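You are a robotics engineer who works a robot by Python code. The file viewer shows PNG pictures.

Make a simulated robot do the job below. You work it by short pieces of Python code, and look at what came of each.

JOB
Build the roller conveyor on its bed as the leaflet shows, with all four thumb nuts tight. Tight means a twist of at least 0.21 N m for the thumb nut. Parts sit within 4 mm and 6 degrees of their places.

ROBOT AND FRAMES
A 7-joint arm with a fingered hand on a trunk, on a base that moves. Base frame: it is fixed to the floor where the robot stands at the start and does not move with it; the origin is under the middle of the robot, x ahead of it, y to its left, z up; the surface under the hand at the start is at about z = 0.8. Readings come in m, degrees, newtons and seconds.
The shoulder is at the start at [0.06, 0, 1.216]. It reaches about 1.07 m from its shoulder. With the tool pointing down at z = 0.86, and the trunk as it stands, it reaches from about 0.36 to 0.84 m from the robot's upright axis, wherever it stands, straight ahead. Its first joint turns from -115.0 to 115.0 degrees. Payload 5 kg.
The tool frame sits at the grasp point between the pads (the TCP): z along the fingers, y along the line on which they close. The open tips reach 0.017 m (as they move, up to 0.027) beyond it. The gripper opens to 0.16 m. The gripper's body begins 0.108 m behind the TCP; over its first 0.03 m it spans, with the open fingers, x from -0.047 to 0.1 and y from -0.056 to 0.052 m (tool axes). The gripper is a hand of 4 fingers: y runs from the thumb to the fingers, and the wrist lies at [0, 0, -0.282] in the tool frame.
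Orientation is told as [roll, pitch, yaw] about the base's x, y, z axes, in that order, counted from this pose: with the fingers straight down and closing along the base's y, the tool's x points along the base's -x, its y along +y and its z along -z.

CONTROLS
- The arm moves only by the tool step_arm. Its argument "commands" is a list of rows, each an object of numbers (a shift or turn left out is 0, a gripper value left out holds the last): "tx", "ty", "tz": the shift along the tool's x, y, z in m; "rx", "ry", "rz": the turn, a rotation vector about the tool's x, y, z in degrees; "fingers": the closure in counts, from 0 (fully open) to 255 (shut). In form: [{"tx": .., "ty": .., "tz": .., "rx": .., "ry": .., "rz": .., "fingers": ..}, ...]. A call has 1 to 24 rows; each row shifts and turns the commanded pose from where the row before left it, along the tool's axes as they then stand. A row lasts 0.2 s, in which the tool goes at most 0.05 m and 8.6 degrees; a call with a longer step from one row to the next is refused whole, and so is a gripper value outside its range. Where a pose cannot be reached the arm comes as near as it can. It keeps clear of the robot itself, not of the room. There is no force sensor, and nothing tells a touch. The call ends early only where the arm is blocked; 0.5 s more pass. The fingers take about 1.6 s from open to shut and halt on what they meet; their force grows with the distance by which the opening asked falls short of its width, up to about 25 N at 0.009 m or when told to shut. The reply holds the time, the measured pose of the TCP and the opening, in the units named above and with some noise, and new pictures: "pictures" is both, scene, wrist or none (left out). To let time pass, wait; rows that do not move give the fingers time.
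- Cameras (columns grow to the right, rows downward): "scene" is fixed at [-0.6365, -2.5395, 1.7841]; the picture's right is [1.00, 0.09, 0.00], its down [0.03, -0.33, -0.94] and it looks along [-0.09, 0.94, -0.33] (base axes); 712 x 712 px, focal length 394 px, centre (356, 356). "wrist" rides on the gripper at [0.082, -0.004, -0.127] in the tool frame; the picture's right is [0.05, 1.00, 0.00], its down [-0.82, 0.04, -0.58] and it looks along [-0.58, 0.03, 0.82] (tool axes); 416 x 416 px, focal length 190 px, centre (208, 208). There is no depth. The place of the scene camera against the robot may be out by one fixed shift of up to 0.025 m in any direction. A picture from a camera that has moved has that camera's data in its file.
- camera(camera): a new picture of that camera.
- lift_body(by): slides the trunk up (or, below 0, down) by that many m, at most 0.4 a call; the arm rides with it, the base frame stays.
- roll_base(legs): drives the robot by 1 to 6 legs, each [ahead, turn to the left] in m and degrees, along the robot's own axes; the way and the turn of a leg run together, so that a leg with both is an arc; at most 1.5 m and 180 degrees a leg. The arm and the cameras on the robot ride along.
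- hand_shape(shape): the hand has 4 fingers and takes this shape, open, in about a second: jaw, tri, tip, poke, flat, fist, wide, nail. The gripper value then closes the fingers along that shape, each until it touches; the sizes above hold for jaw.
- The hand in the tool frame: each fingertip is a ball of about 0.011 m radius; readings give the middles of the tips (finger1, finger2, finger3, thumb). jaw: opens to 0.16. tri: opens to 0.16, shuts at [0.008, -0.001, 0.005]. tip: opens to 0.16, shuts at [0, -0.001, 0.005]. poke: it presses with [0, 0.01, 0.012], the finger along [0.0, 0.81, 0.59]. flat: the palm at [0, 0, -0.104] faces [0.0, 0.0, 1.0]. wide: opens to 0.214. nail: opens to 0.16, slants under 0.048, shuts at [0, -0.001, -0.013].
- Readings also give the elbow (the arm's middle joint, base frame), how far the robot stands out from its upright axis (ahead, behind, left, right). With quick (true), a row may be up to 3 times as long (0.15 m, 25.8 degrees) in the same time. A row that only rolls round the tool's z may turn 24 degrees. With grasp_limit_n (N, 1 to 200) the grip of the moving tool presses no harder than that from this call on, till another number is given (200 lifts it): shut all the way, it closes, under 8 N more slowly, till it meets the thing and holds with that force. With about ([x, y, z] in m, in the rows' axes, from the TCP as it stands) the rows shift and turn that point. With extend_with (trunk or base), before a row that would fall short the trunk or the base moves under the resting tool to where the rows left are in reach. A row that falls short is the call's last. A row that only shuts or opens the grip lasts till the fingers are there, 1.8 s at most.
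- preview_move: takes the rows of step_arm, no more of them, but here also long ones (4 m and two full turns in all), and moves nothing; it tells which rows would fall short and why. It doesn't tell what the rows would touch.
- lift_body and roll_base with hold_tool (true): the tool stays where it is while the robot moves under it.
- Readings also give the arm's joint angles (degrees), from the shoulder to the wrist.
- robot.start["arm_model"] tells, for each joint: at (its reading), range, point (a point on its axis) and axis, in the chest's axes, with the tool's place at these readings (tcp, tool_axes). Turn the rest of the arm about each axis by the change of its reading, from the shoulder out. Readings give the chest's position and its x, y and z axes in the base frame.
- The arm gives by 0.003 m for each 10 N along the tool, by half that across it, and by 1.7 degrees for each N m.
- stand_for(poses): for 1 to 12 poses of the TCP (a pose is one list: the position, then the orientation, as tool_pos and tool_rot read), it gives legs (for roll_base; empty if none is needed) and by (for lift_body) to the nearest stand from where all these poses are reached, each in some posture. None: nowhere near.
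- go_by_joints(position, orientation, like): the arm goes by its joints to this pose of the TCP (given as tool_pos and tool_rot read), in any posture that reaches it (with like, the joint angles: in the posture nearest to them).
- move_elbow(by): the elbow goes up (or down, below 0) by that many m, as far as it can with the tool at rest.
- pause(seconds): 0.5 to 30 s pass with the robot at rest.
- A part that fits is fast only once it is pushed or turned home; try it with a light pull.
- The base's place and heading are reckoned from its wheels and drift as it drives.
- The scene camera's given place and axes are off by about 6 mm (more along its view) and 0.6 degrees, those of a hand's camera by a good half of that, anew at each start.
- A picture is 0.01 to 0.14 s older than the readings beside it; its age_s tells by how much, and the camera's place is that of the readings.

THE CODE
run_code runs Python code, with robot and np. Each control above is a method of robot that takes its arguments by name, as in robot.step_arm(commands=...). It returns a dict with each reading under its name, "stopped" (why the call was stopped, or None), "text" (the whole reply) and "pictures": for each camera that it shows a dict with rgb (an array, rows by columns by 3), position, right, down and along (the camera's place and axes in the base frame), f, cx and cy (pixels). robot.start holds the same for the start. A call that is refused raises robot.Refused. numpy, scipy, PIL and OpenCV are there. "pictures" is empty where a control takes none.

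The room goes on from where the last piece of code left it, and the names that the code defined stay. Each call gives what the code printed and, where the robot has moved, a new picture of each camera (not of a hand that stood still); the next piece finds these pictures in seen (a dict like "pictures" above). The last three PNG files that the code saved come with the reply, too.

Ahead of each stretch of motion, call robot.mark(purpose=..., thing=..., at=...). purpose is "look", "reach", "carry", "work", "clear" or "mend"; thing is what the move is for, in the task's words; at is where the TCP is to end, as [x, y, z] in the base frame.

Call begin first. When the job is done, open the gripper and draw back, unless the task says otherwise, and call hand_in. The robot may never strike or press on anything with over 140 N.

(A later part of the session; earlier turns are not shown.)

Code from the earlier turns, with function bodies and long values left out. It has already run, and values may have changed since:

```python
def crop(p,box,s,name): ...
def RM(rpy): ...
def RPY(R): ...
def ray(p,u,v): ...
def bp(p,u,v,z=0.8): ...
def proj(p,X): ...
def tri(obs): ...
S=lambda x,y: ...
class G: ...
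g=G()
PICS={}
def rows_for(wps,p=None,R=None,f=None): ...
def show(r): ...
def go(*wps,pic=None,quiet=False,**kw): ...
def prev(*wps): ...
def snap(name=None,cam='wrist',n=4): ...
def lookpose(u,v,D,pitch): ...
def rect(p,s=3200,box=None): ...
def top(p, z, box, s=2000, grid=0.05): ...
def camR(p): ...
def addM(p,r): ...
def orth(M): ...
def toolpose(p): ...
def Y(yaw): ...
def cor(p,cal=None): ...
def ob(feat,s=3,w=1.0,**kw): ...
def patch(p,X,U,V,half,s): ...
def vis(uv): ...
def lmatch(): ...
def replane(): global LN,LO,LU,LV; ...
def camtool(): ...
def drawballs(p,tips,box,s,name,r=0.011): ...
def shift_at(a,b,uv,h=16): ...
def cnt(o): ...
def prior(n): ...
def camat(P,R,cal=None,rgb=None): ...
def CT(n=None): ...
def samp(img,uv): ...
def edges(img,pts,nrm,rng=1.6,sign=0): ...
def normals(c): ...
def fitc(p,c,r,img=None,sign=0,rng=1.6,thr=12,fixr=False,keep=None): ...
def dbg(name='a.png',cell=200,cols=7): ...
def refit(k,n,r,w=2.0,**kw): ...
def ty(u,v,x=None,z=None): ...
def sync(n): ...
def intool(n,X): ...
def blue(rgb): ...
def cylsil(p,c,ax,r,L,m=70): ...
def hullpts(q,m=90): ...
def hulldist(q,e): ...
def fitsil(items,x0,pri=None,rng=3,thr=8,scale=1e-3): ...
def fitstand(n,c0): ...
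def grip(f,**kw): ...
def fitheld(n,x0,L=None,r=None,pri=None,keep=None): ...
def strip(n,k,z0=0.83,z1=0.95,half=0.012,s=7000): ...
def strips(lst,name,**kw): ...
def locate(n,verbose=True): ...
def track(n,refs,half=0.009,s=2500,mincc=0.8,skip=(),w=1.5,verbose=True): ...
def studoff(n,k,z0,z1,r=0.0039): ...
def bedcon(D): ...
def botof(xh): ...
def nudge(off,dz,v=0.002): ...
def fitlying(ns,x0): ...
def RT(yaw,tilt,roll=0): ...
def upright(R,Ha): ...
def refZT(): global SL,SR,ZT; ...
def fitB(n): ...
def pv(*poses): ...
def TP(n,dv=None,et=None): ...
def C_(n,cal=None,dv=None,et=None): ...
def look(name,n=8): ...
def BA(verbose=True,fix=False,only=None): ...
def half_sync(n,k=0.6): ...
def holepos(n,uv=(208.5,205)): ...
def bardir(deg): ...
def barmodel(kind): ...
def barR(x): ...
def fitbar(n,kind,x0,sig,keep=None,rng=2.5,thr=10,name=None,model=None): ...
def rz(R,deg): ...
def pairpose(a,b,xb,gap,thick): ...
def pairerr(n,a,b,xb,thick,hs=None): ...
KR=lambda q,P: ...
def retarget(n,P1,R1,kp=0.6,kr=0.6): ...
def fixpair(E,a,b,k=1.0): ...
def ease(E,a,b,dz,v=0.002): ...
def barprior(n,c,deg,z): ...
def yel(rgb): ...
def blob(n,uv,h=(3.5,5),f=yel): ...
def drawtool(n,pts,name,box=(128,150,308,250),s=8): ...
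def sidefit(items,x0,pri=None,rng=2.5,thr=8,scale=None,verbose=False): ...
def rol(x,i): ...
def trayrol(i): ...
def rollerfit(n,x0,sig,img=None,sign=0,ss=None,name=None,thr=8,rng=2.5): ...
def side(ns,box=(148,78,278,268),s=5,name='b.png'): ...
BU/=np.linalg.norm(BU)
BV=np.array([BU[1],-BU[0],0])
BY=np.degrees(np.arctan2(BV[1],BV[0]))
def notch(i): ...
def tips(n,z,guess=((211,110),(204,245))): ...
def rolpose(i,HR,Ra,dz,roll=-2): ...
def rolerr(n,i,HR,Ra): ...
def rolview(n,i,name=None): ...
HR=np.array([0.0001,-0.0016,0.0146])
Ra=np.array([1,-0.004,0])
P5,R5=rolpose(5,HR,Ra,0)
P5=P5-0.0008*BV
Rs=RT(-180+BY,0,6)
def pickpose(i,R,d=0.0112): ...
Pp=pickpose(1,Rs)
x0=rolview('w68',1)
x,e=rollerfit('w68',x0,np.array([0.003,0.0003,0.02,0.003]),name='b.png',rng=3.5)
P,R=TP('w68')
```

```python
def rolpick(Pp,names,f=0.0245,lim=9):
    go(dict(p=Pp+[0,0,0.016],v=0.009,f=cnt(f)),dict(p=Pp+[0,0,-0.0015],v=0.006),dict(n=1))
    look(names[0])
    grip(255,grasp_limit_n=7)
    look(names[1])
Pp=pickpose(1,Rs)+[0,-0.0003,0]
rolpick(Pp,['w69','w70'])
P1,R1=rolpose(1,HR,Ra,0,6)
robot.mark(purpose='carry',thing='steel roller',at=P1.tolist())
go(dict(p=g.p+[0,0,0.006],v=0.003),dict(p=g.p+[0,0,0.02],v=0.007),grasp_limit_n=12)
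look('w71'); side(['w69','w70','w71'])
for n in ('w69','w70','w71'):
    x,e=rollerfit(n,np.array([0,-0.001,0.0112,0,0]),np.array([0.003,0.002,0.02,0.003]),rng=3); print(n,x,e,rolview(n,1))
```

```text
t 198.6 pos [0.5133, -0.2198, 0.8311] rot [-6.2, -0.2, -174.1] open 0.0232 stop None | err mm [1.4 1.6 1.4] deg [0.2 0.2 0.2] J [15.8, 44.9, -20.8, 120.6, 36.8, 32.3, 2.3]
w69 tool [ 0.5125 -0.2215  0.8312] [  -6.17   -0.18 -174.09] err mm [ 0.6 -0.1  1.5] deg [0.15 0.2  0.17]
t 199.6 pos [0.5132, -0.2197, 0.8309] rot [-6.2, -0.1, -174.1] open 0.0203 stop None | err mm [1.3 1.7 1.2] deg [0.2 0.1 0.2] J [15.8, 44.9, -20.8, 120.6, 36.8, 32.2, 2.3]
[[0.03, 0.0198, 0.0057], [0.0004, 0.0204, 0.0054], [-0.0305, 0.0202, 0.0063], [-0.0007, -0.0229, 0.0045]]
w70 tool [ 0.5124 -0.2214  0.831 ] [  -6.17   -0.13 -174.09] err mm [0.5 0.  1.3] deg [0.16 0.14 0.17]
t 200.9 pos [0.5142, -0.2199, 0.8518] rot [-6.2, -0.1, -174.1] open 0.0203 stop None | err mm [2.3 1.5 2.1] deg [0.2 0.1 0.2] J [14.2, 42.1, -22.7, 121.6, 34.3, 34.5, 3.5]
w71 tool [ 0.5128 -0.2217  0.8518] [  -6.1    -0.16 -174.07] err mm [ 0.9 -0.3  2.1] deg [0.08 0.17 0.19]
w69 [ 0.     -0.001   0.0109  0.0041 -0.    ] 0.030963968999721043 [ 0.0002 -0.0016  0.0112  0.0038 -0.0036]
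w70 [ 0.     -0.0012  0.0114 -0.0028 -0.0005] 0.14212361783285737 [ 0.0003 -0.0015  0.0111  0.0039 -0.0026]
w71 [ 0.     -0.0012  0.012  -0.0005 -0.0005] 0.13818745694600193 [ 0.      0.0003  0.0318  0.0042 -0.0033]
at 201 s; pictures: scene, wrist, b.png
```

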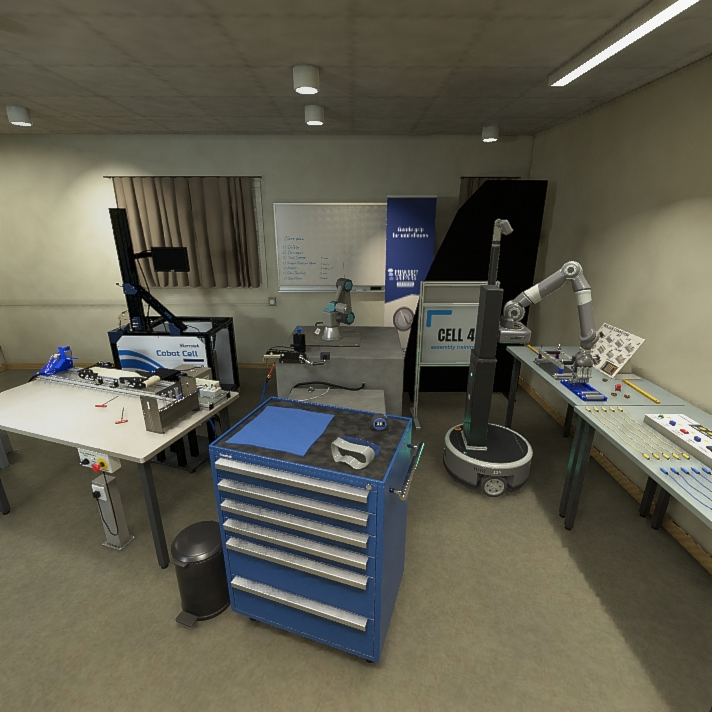

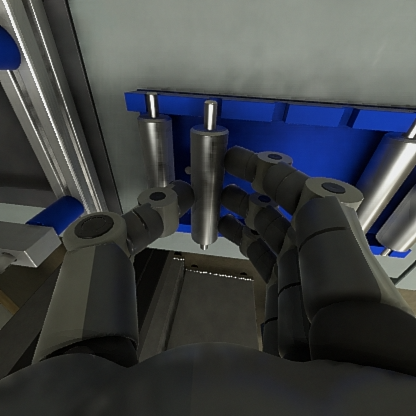

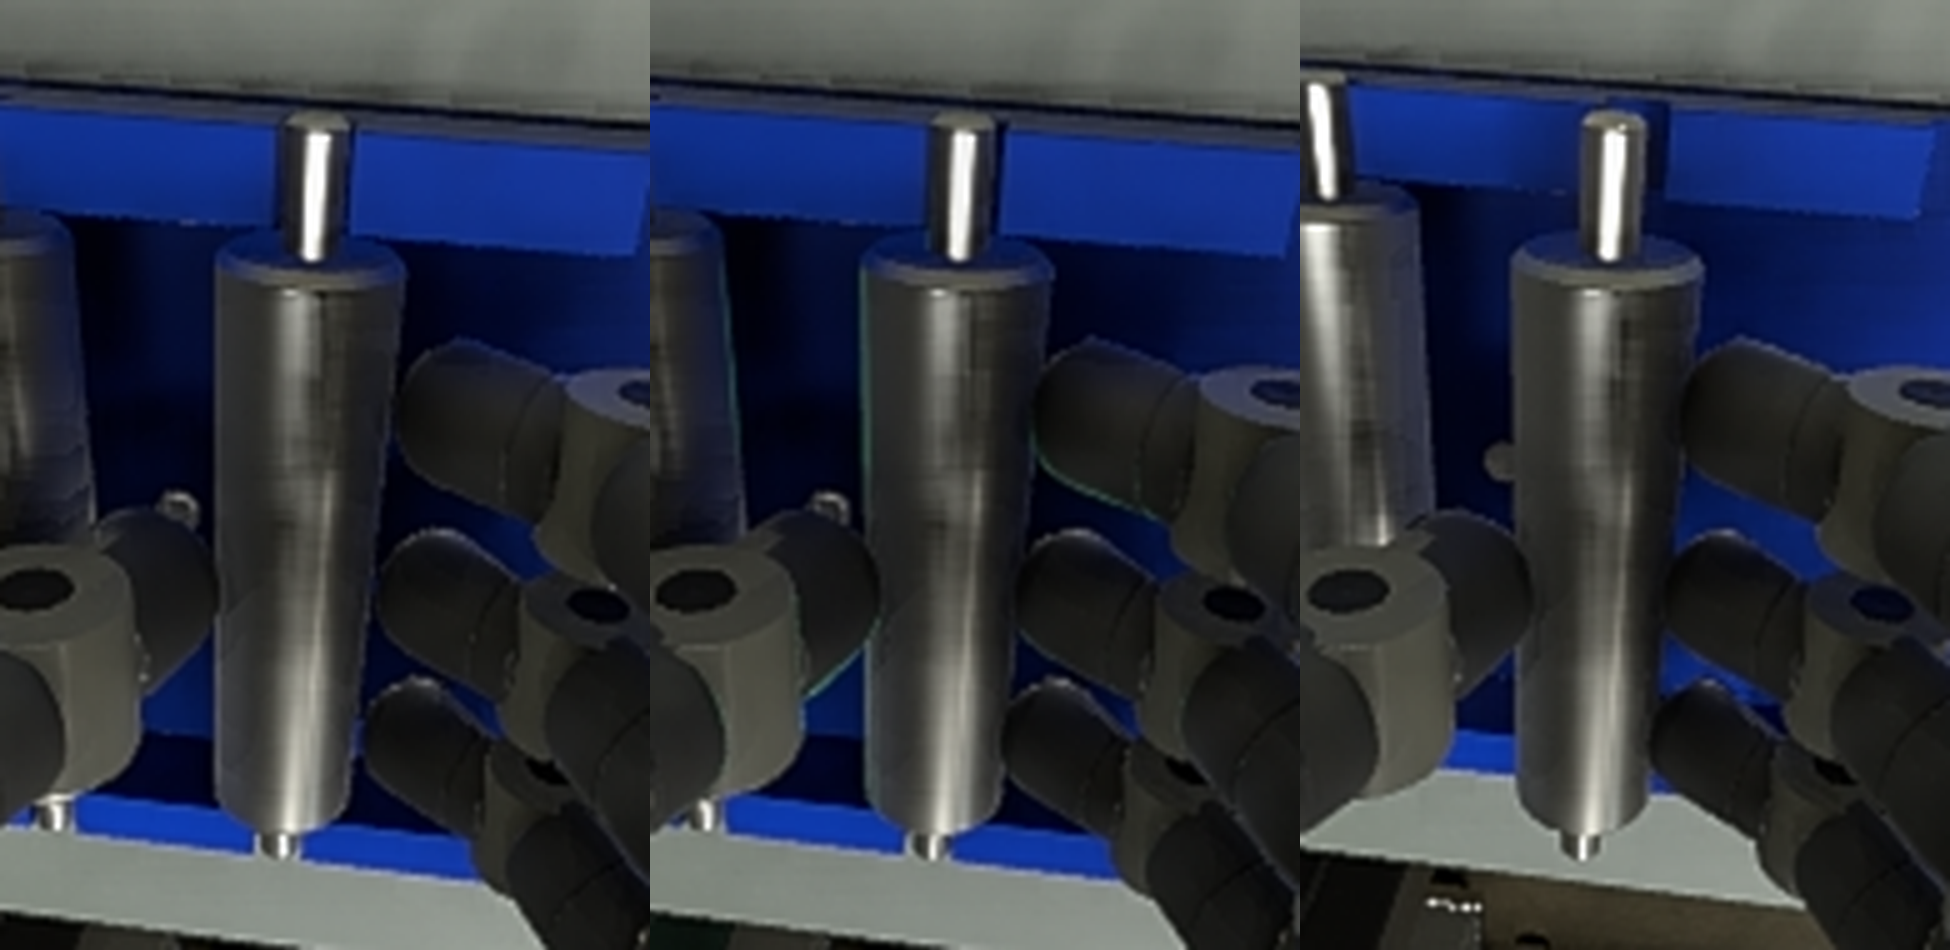

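```python
HR=np.array([0.0003,-0.0012,0.0112]); Ra=np.array([1,-0.001,0])
def rolcarry(i,roll,n,hov=0.02):
    P1,R1=rolpose(i,HR,Ra,0,roll); P1=P1-0.0012*BV+0.0004*BU
    wp=[dict(p=[g.p[0],g.p[1]+0.004,0.89],v=0.035)]
    if g.p[1]<-0.3: wp.append(dict(p=[g.p[0]-0.005,-0.27,0.945],v=0.045))
    wp+=[dict(p=[0.526,-0.185 if g.p[1]<-0.2 else g.p[1]+0.012,0.955],v=0.045),dict(p=[0.525,-0.125,0.98],v=0.04),dict(p=[0.521,-0.05,0.98],v=0.04)]
    if P1[1]>0.04: wp.append(dict(p=P1+BU*-0.035+[0,0,0.062],v=0.045,R=R1))
    wp+=[dict(p=P1+BU*-0.004+[0,0,0.042],v=0.025,R=R1),dict(p=P1+[0,0,hov],v=0.012),dict(n=1)]
    go(*wp)
    look(n); track(n,['w65','w59','w60','w66']+[m for m in PICS if m[0]=='w' and m!=n][::-1]); rolerr(n,i,HR,Ra)
    crop(PICS[n],(0,0,416,416),3,'a.png'); return P1
P1=rolcarry(1,12,'w72')
```

```text
t 204.7 pos [0.5062, 0.1229, 0.9269] rot [-12.2, -0.2, -174.0] open 0.0201 stop None | err mm [3.8 0.4 2.4] deg [0.2 0.2 0.3] J [-27.7, 24.9, -19.2, 135.8, 39.0, 32.3, 42.6]
w72 tool [0.505  0.1209 0.9263] [ -12.22   -0.2  -174.05] err mm [ 2.6 -1.6  1.8] deg [0.19 0.22 0.26]
locate w72 dv [ 0.24 -0.45  0.21  0.   -0.01  0.  ] {'scFL': [0.2, -0.1], 'y1h': [-0.1, 0.2]}
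 end 1 along -1.58 across 62.34 z 21.8
 end -1 along -2.14 across -59.66 z 22.18
at 205 s; pictures: scene, wrist, a.png
```

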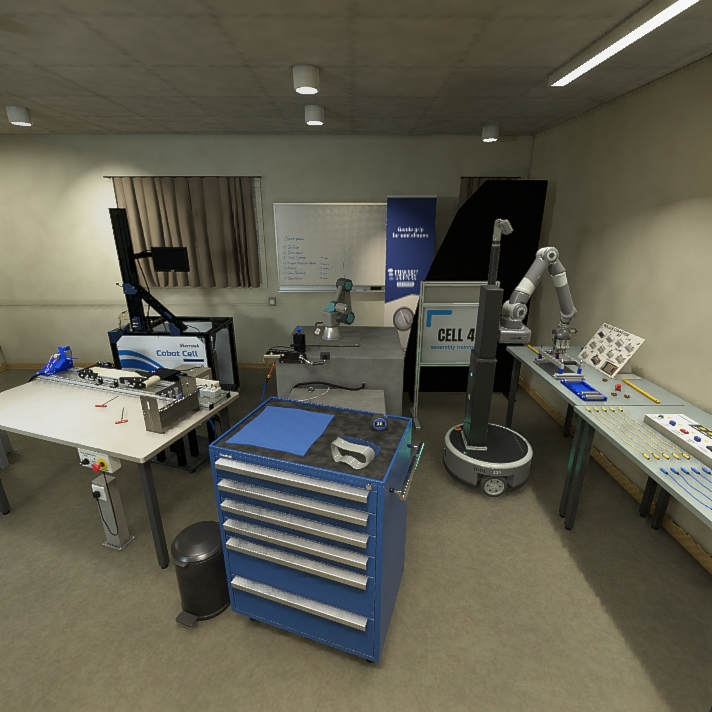

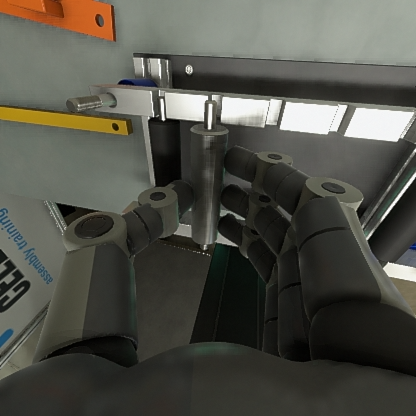

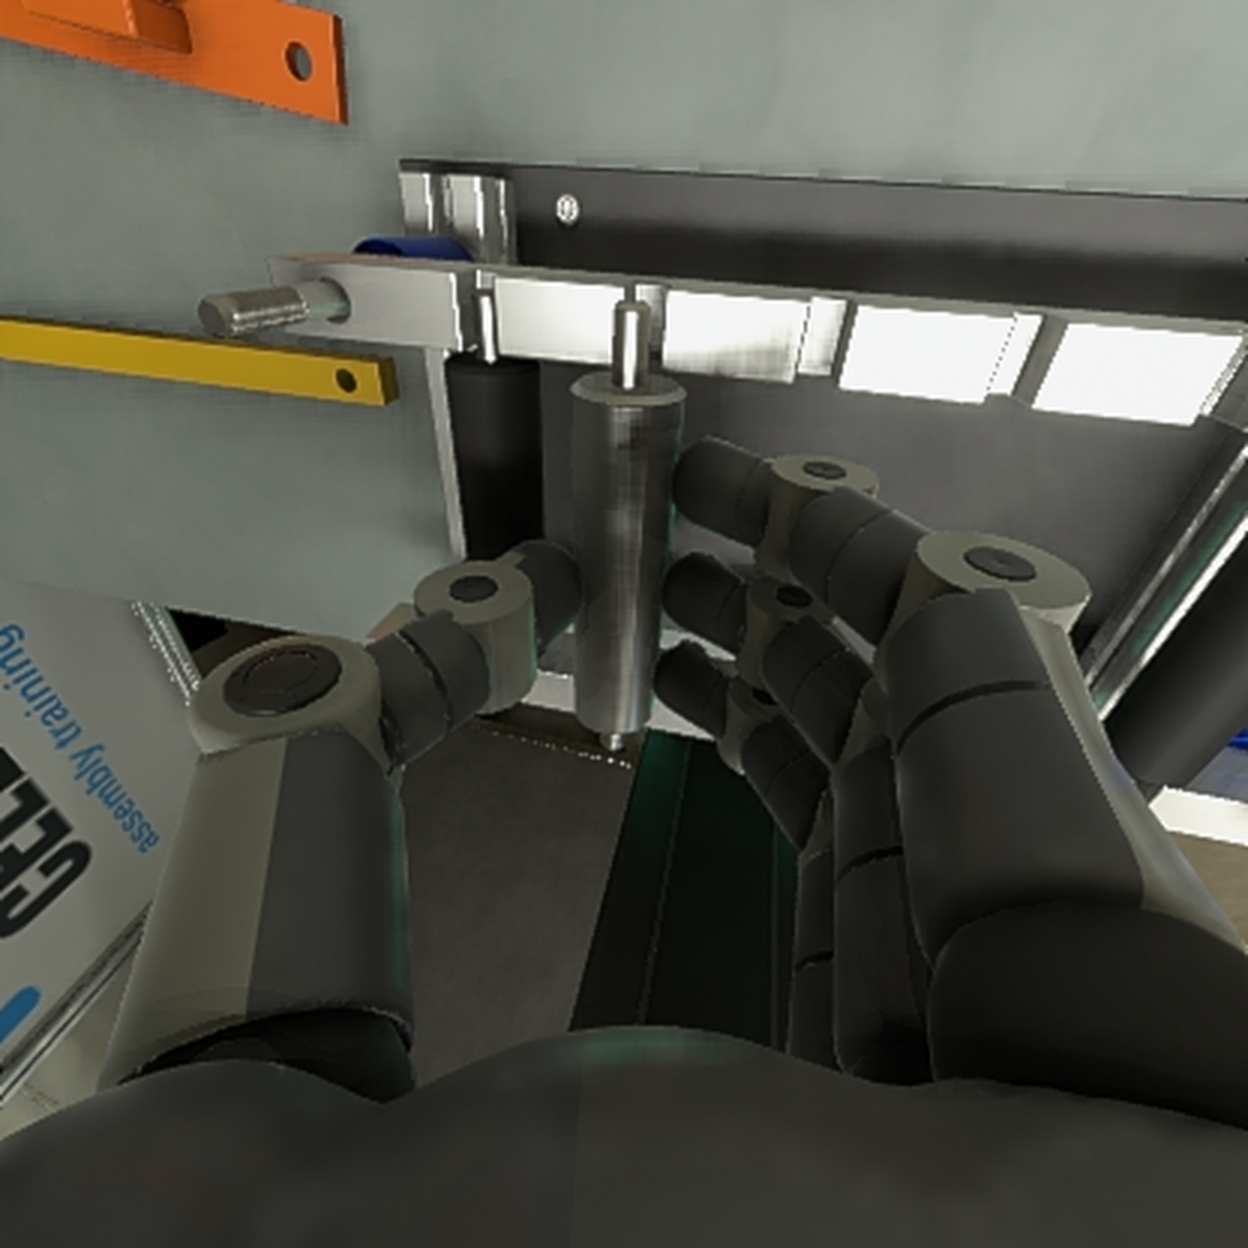

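```python
def rolseat(P1,i,du,dv,n,ref,dz=-0.0005):
    o=BU*du+BV*dv
    go(dict(p=P1+o+[0,0,0.011],v=0.0045),dict(p=P1+o+[0,0,dz],v=0.003),dict(n=1))
    look(n); track(n,[ref]); rolerr(n,i,HR,Ra); crop(PICS[n],(100,60,320,280),4,'a.png')
rolseat(P1,1,0.0012,-0.0005,'w73','w72',-0.001)
```

```text
t 206.8 pos [0.5057, 0.1221, 0.9086] rot [-12.2, -0.1, -174.1] open 0.0145 stop None | err mm [ 3.9 -1.5  5.1] deg [0.2 0.1 0.2] J [-26.5, 27.7, -17.6, 135.8, 44.4, 30.1, 38.5]
w73 tool [0.5046 0.1211 0.9085] [ -12.16   -0.16 -174.13] err mm [ 2.8 -2.6  5. ] deg [0.15 0.18 0.18]
locate w73 dv [-0.18  0.08  0.23  0.02  0.01  0.01] {'scFL': [0.0, 0.0], 'y1h': [-0.1, 0.0]}
 end 1 along -0.92 across 61.65 z 4.02
 end -1 along -1.32 across -60.35 z 4.36
at 207 s; pictures: scene, wrist, a.png
```

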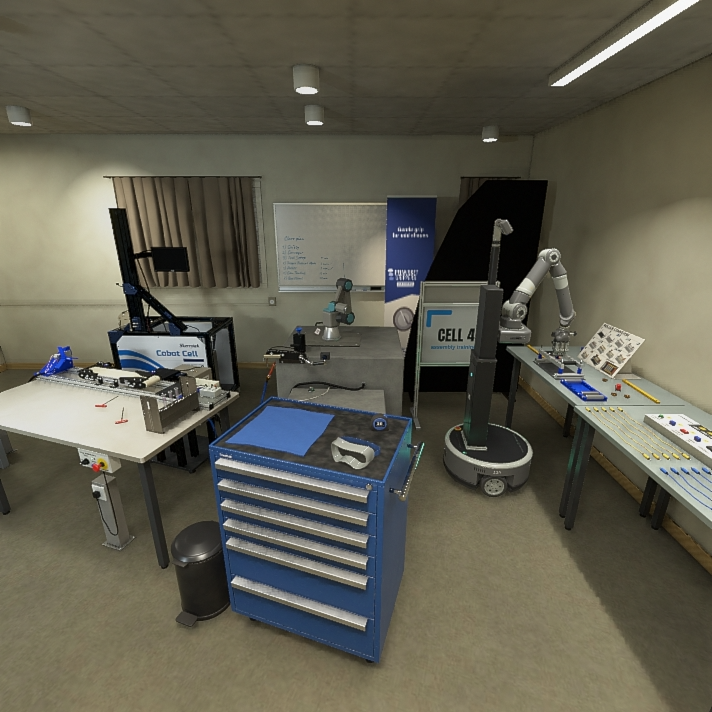

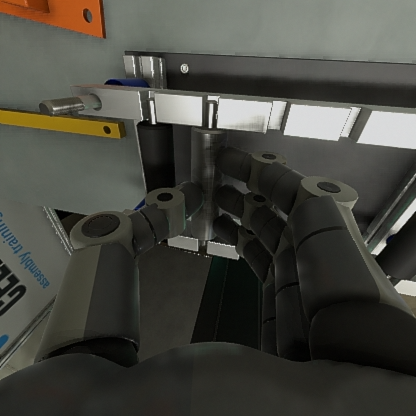

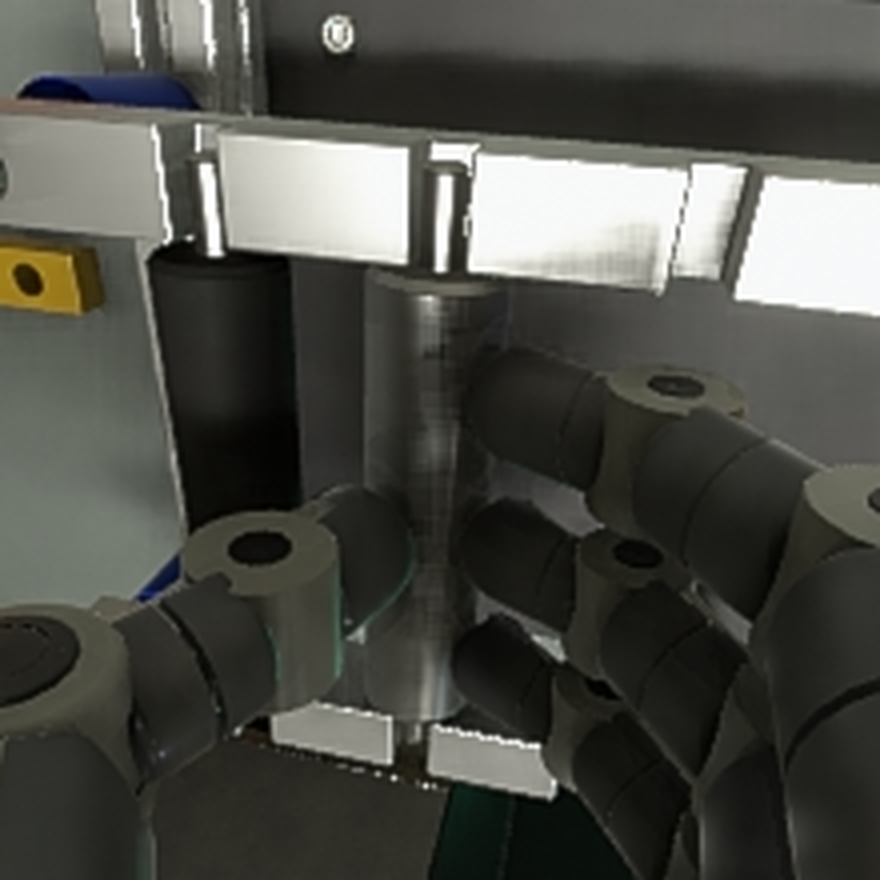

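```python
def rolnext(j,roll,n,f=0.0265):
    global Pp,Rs
    robot.mark(purpose='clear',thing='steel roller',at=[g.p[0],g.p[1],0.96])
    grip(cnt(f))
    Rs=RT(-180+BY,0,roll); Pp=pickpose(j,Rs)
    robot.mark(purpose='reach',thing='steel roller',at=Pp.tolist())
    wp=[dict(p=g.p+[0,0,0.016],v=0.016),dict(p=np.r_[g.p[:2]+[0.001,-0.012],0.955],v=0.04),dict(p=[0.521,-0.09,0.968],v=0.045)]
    if Pp[1]<-0.3: wp.append(dict(p=[Pp[0]-0.004,Pp[1]+0.075,0.945],R=Rs))
    wp+=[dict(p=[Pp[0]+0.002,Pp[1]+0.018,0.925],R=Rs,v=0.04),dict(p=[Pp[0],Pp[1],0.885],v=0.025),dict(p=[Pp[0],Pp[1],0.865],v=0.01),dict(n=1)]
    go(*wp)
    look(n); crop(PICS[n],(0,0,416,416),2,'a.png')
    x0=rolview(n,j); print(x0)
    x,e=rollerfit(n,x0,np.array([0.003,0.0003,0.02,0.003]),name='b.png',rng=3.5); print(x,e)
    P,R=TP(n); print(P+R@x[:3], trayrol(j))
rolnext(0,12,'w74')
```

```text
t 208.1 pos [0.5047, 0.124, 0.9061] rot [-12.2, -0.2, -174.0] open 0.0265 stop None | err mm [2.9 0.4 2.6] deg [0.2 0.2 0.3] J [-26.4, 28.0, -17.4, 135.8, 44.8, 29.9, 38.3]
[[0.0301, 0.0233, 0.0051], [-0.0005, 0.0223, 0.006], [-0.0297, 0.0225, 0.0058], [0.0002, -0.0246, 0.0028]]
t 211.3 pos [0.5093, -0.177, 0.8673] rot [-12.4, -0.1, -174.2] open 0.0257 stop None | err mm [ 1.9 -0.7  2.3] deg [0.4 0.1 0.1] J [10.8, 40.3, -24.9, 123.6, 35.7, 42.3, -0.3]
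w74 tool [ 0.5082 -0.1776  0.8681] [ -12.32   -0.02 -174.15] err mm [ 0.8 -1.3  3.1] deg [0.32 0.05 0.11]
[ 0.0002  0.0054  0.0479  0.003  -0.001 ]
[ 0.0002  0.006   0.0477  0.0011 -0.0012] 0.14196218608196953
[ 0.5079 -0.1733  0.8202] [ 0.5079 -0.1728  0.8202]
at 211 s; pictures: scene, wrist, a.png, b.png
```

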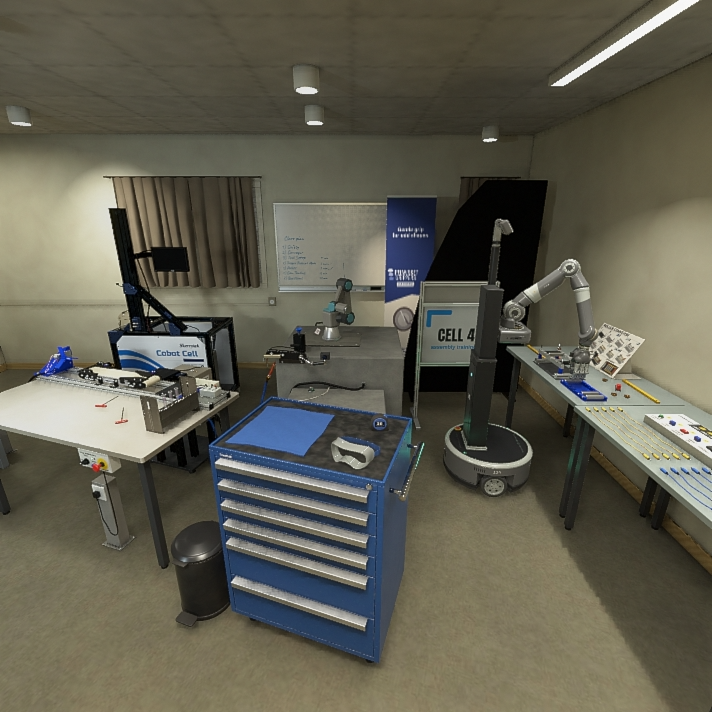

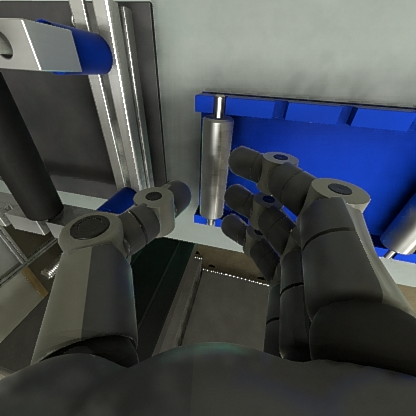

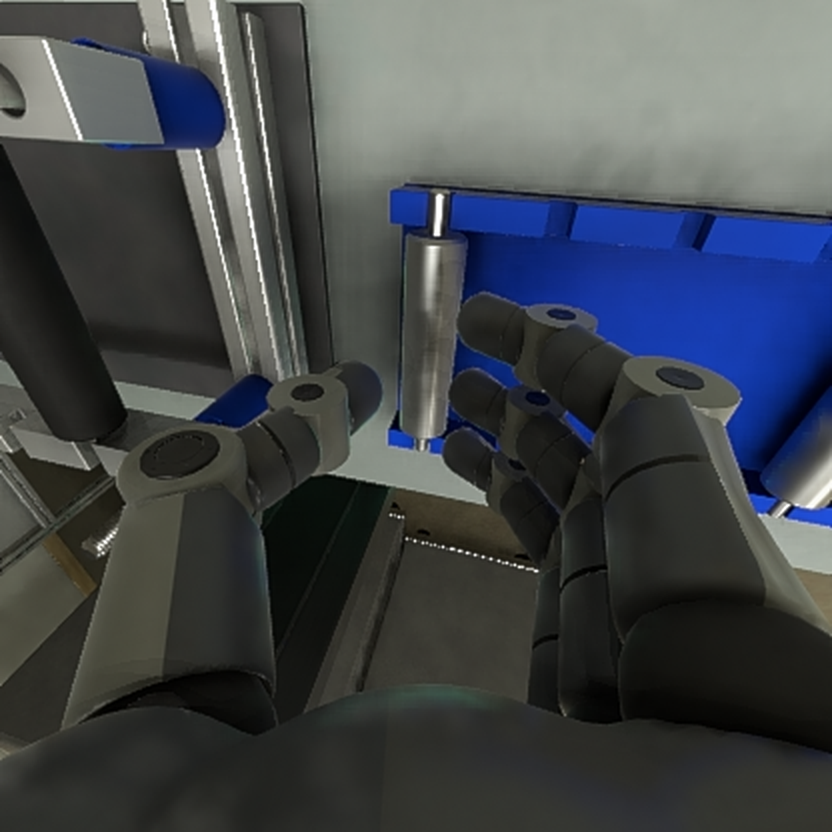

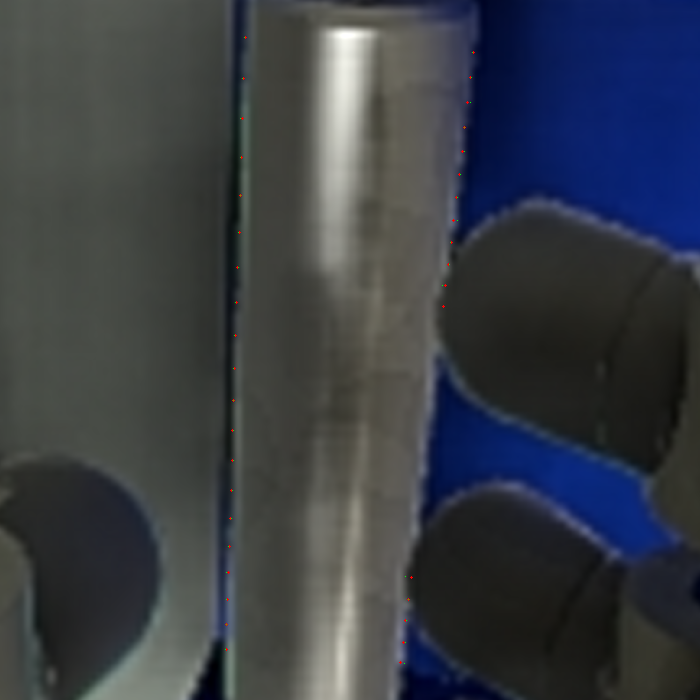

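```python
def rolget(j,i,roll,k,f=None,dy=0):
    global HR,Ra,P1
    a,b,c,d=['w%d'%(k+m) for m in range(4)]
    P=Pp+[0,dy,0]
    w=dict(p=P+[0,0,0.016],v=0.009)
    if f: w['f']=cnt(f)
    go(w,dict(p=P+[0,0,-0.0018],v=0.006),dict(n=1),quiet=True)
    grip(255,grasp_limit_n=7); look(b)
    xb=rolview(b,j)
    robot.mark(purpose='carry',thing='steel roller',at=rolpose(i,HR,Ra,0,roll)[0].tolist())
    go(dict(p=g.p+[0,0,0.006],v=0.003),dict(p=g.p+[0,0,0.02],v=0.007),grasp_limit_n=12)
    look(c); side([b,c])
    x,e=rollerfit(c,np.array([0,-0.0012,xb[2],0,0]),np.array([0.003,0.0007,0.02,0.003]),rng=3); print(xb,x,e)
    assert abs(x[1]+0.0012)<0.0012 and e<0.4 and 0.0175<g.last['opening']<0.024 and abs(x[3])<0.015
    HR=np.array([xb[0],x[1],xb[2]]); Ra=np.array([1,x[3]*0.7,0])
    P1=rolcarry(i,roll,d)
print(g.last.keys())
```

```text
dict_keys(['stopped', 'text', 'clock', 'tool_pos', 'tool_rot', 'opening', 'shape', 'fingertips', 'joint angles', 'elbow', "joints allow a turn about the tool's z of", 'trunk travel left (down, up)', 'robot x, y, heading', 'stands out', 'chest position', 'chest axes', 'pictures'])
at 211 s; pictures: none, as the robot has not moved
```

```python
rolget(0,2,12,75,dy=0.0003)
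```

```text
t 213.9 pos [0.5092, -0.1758, 0.8306] rot [-12.2, 0.1, -174.1] open 0.0198 stop None | err mm [1.8 0.2 1.5] deg [ 0.2 -0.1  0.2] J [13.5, 45.2, -21.3, 122.1, 40.9, 38.2, -2.9]
[[0.0308, 0.0204, 0.0068], [-0.0002, 0.0204, 0.0068], [-0.0299, 0.0197, 0.0063], [0.0, -0.0236, 0.0043]]
w76 tool [ 0.5093 -0.1766  0.8311] [ -12.2     0.08 -174.12] err mm [ 1.9 -0.5  2. ] deg [ 0.2  -0.06  0.13]
t 215.2 pos [0.508, -0.1748, 0.8528] rot [-12.2, 0.1, -174.1] open 0.0189 stop None | err mm [0.6 1.2 3.7] deg [ 0.2 -0.1  0.2] J [12.0, 42.2, -23.2, 123.3, 38.1, 40.2, -1.4]
w77 tool [ 0.5073 -0.1761  0.8531] [ -12.22    0.02 -174.13] err mm [-0.1 -0.1  4. ] deg [ 0.22 -0.    0.13]
[-0.0011 -0.0015  0.0115  0.0037  0.0006] [ 0.     -0.001   0.0117  0.0012  0.0001] 0.10906395301723368
t 218.6 pos [0.5085, 0.0812, 0.9278] rot [-12.2, 0.0, -174.1] open 0.0189 stop None | err mm [0.5 0.2 3. ] deg [0.2 0.  0.1] J [-24.5, 24.9, -22.5, 136.4, 39.0, 34.3, 35.3]
w78 tool [0.5075 0.08   0.9278] [ -12.13   -0.04 -174.06] err mm [-0.5 -1.   3. ] deg [0.12 0.05 0.15]
locate w78 dv [-0.01 -0.09  0.46 -0.01 -0.02 -0.13] {'scFR': [0.0, 0.1], 'scFL': [-0.1, -0.2], 'y1h': [0.0, 0.1]}
 end 1 along -0.61 across 59.16 z 23.43
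 end -1 along -0.66 across -62.84 z 23.5
at 219 s; pictures: scene, wrist, b.png, a.png
```

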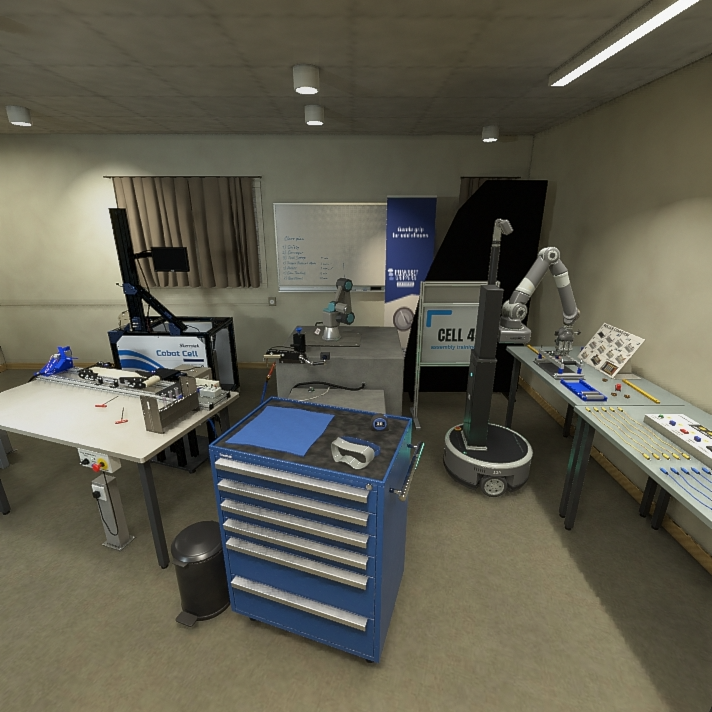

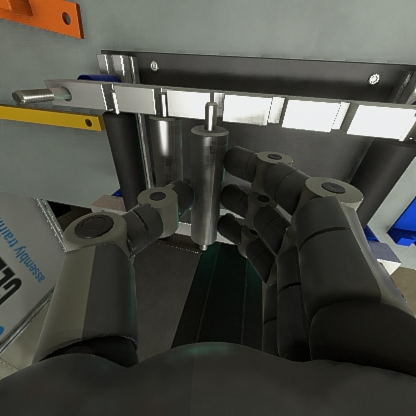

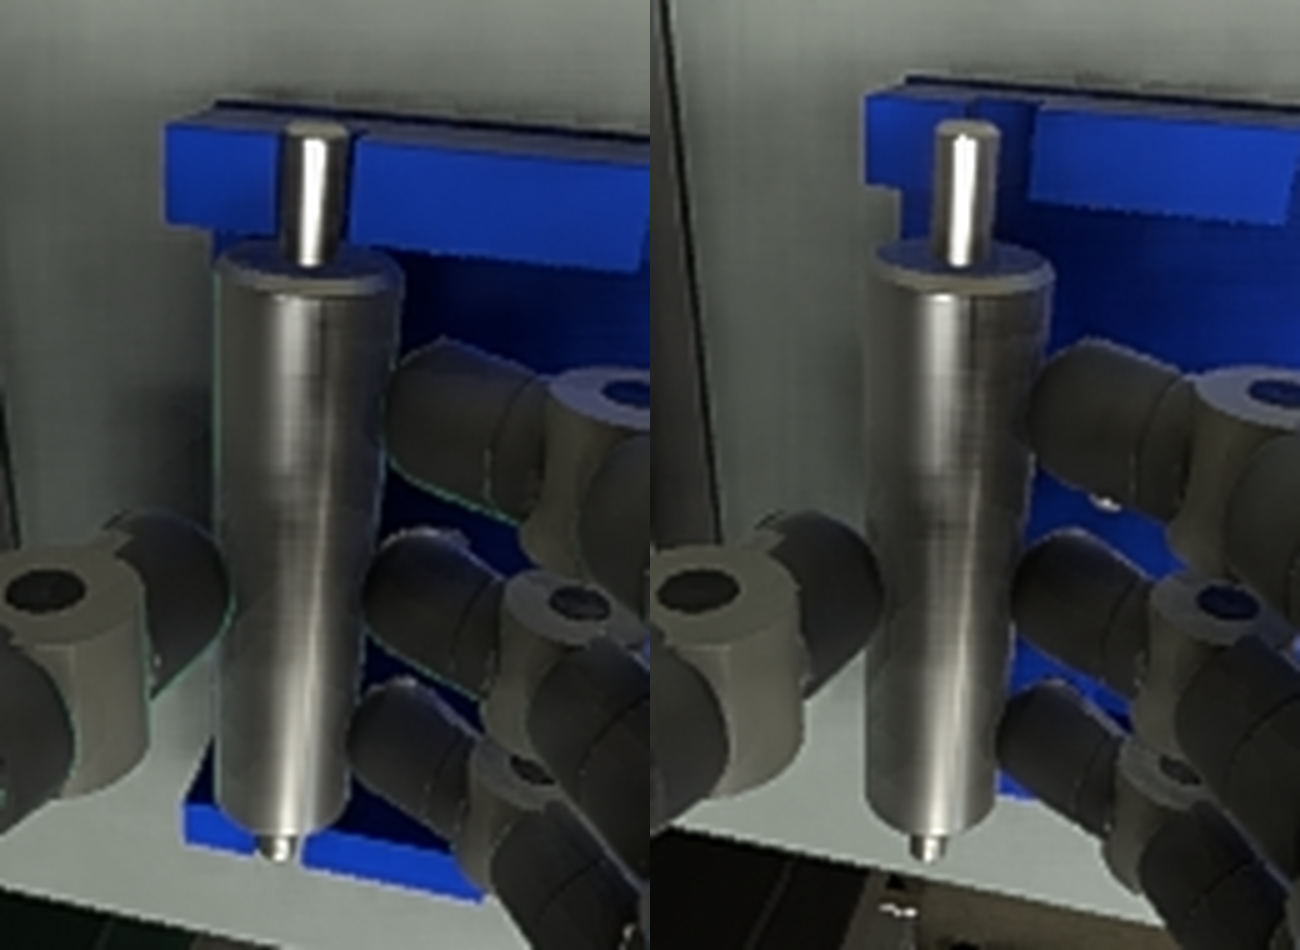

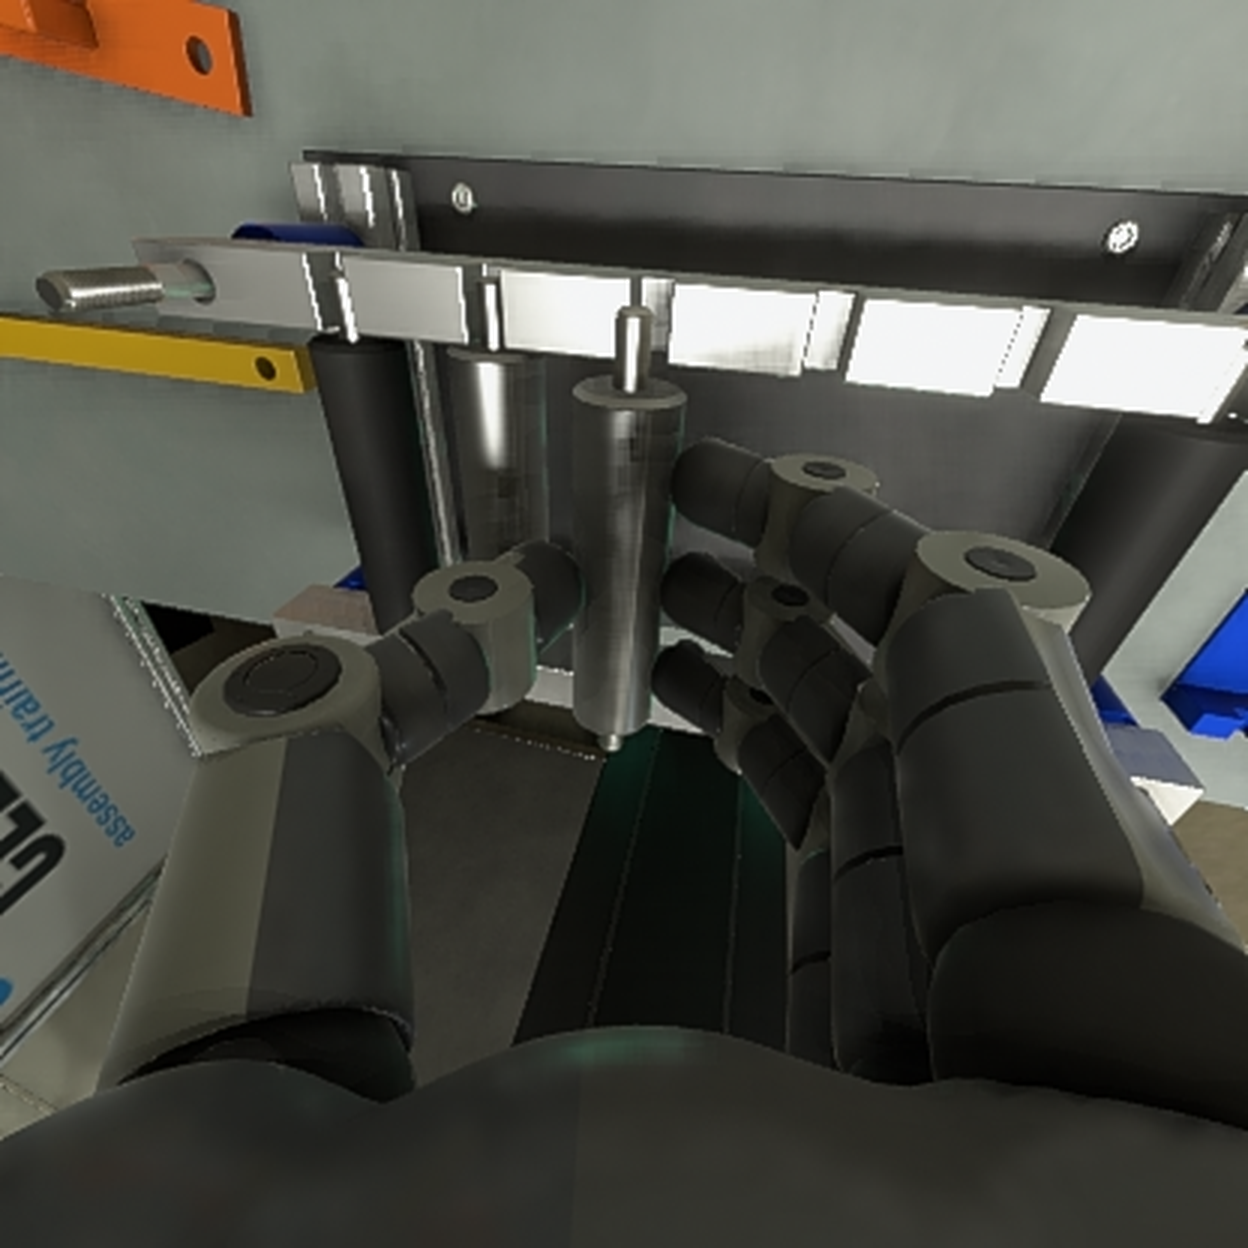

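```python
rolseat(P1,2,0.0005,0.0012,'w79','w78',-0.0015)
```

```text
t 220.4 pos [0.509, 0.0812, 0.9072] rot [-12.2, 0.0, -174.2] open 0.0189 stop None | err mm [-0.1 -0.4  3.9] deg [0.2 0.  0. ] J [-21.8, 28.1, -19.6, 136.0, 44.0, 31.7, 31.5]
w79 tool [0.5094 0.0791 0.9073] [ -12.15   -0.03 -174.11] err mm [ 0.3 -2.5  4. ] deg [0.15 0.05 0.1 ]
locate w79 dv [-0.3   0.08  0.73  0.01 -0.01 -0.13] {'scFR': [0.0, 0.2], 'scFL': [-0.1, -0.2], 'y1h': [0.0, 0.1]}
 end 1 along -1.54 across 60.7 z 3.2
 end -1 along -1.47 across -61.3 z 3.28
at 220 s; pictures: scene, wrist, a.png
```

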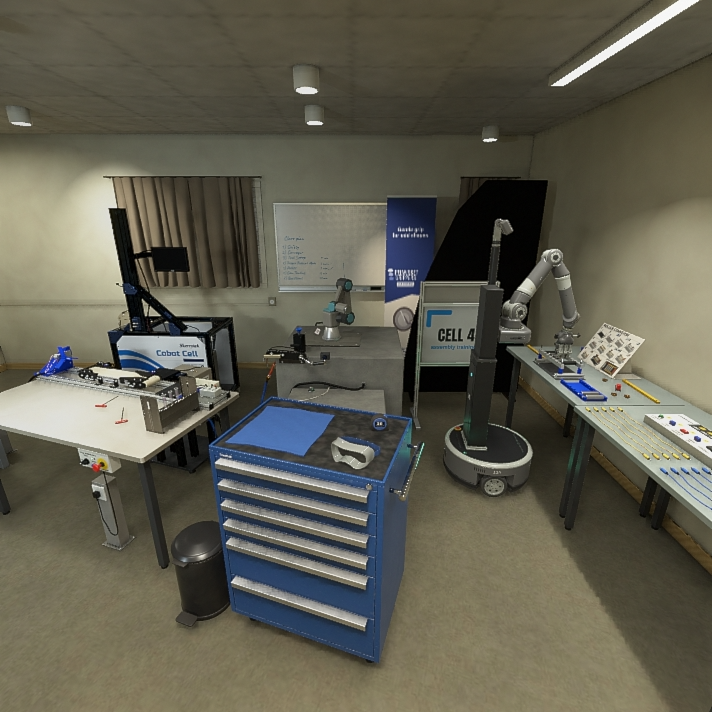

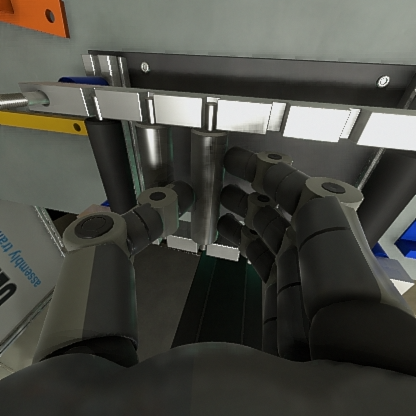

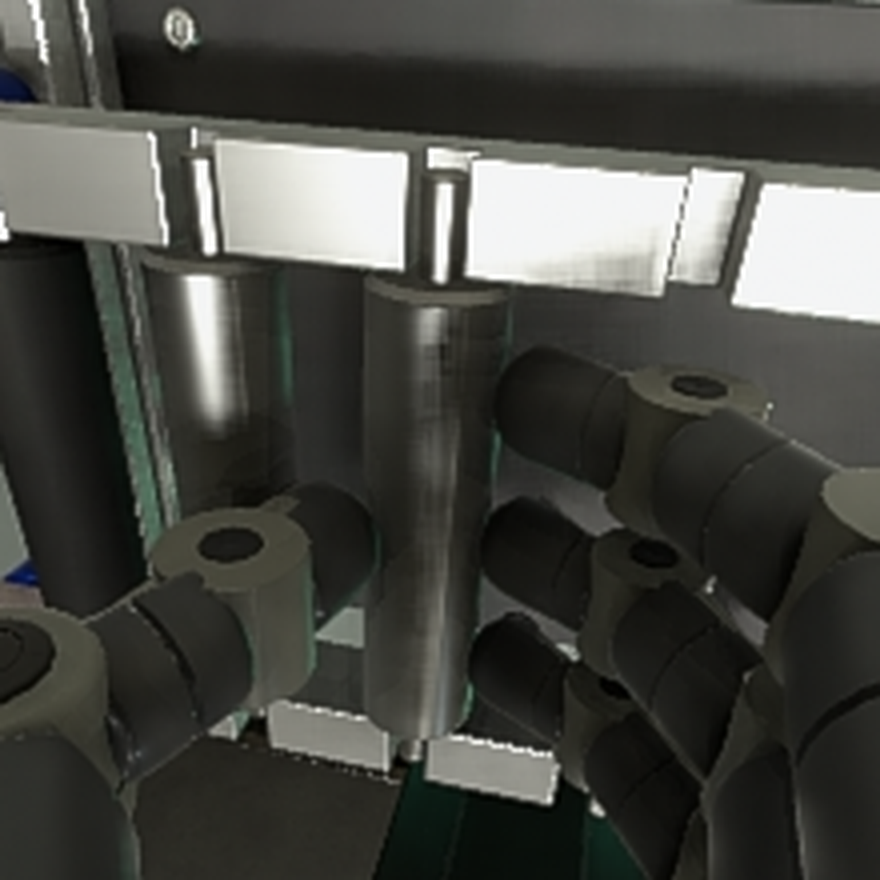

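```python
rolnext(5,12,'w80')
```

```text
t 221.4 pos [0.509, 0.0813, 0.9072] rot [-12.2, 0.1, -174.1] open 0.0253 stop None | err mm [-0.1 -0.3  3.9] deg [ 0.2 -0.1  0.1] J [-21.7, 28.1, -19.6, 136.0, 44.1, 31.7, 31.5]
[[0.0298, 0.0239, 0.0068], [0.0001, 0.0238, 0.0074], [-0.0304, 0.0227, 0.0067], [-0.0002, -0.0262, 0.0044]]
t 225.7 pos [0.5328, -0.4077, 0.8692] rot [-12.2, 0.1, -174.1] open 0.0252 stop None | err mm [ 2.6 -1.7  4.2] deg [ 0.2 -0.1  0.2] J [30.1, 56.0, -28.9, 89.6, 20.1, 65.5, -9.8]
w80 tool [ 0.5307 -0.4085  0.8694] [ -12.21    0.02 -174.11] err mm [ 0.5 -2.4  4.4] deg [0.21 0.   0.15]
[ 0.0006  0.0046  0.0493  0.0037 -0.0005]
[ 0.0006  0.0063  0.049   0.0038 -0.0008] 0.1669703497180905
[ 0.5309 -0.4042  0.8202] [ 0.5307 -0.4025  0.8202]
at 226 s; pictures: scene, wrist, a.png, b.png
```

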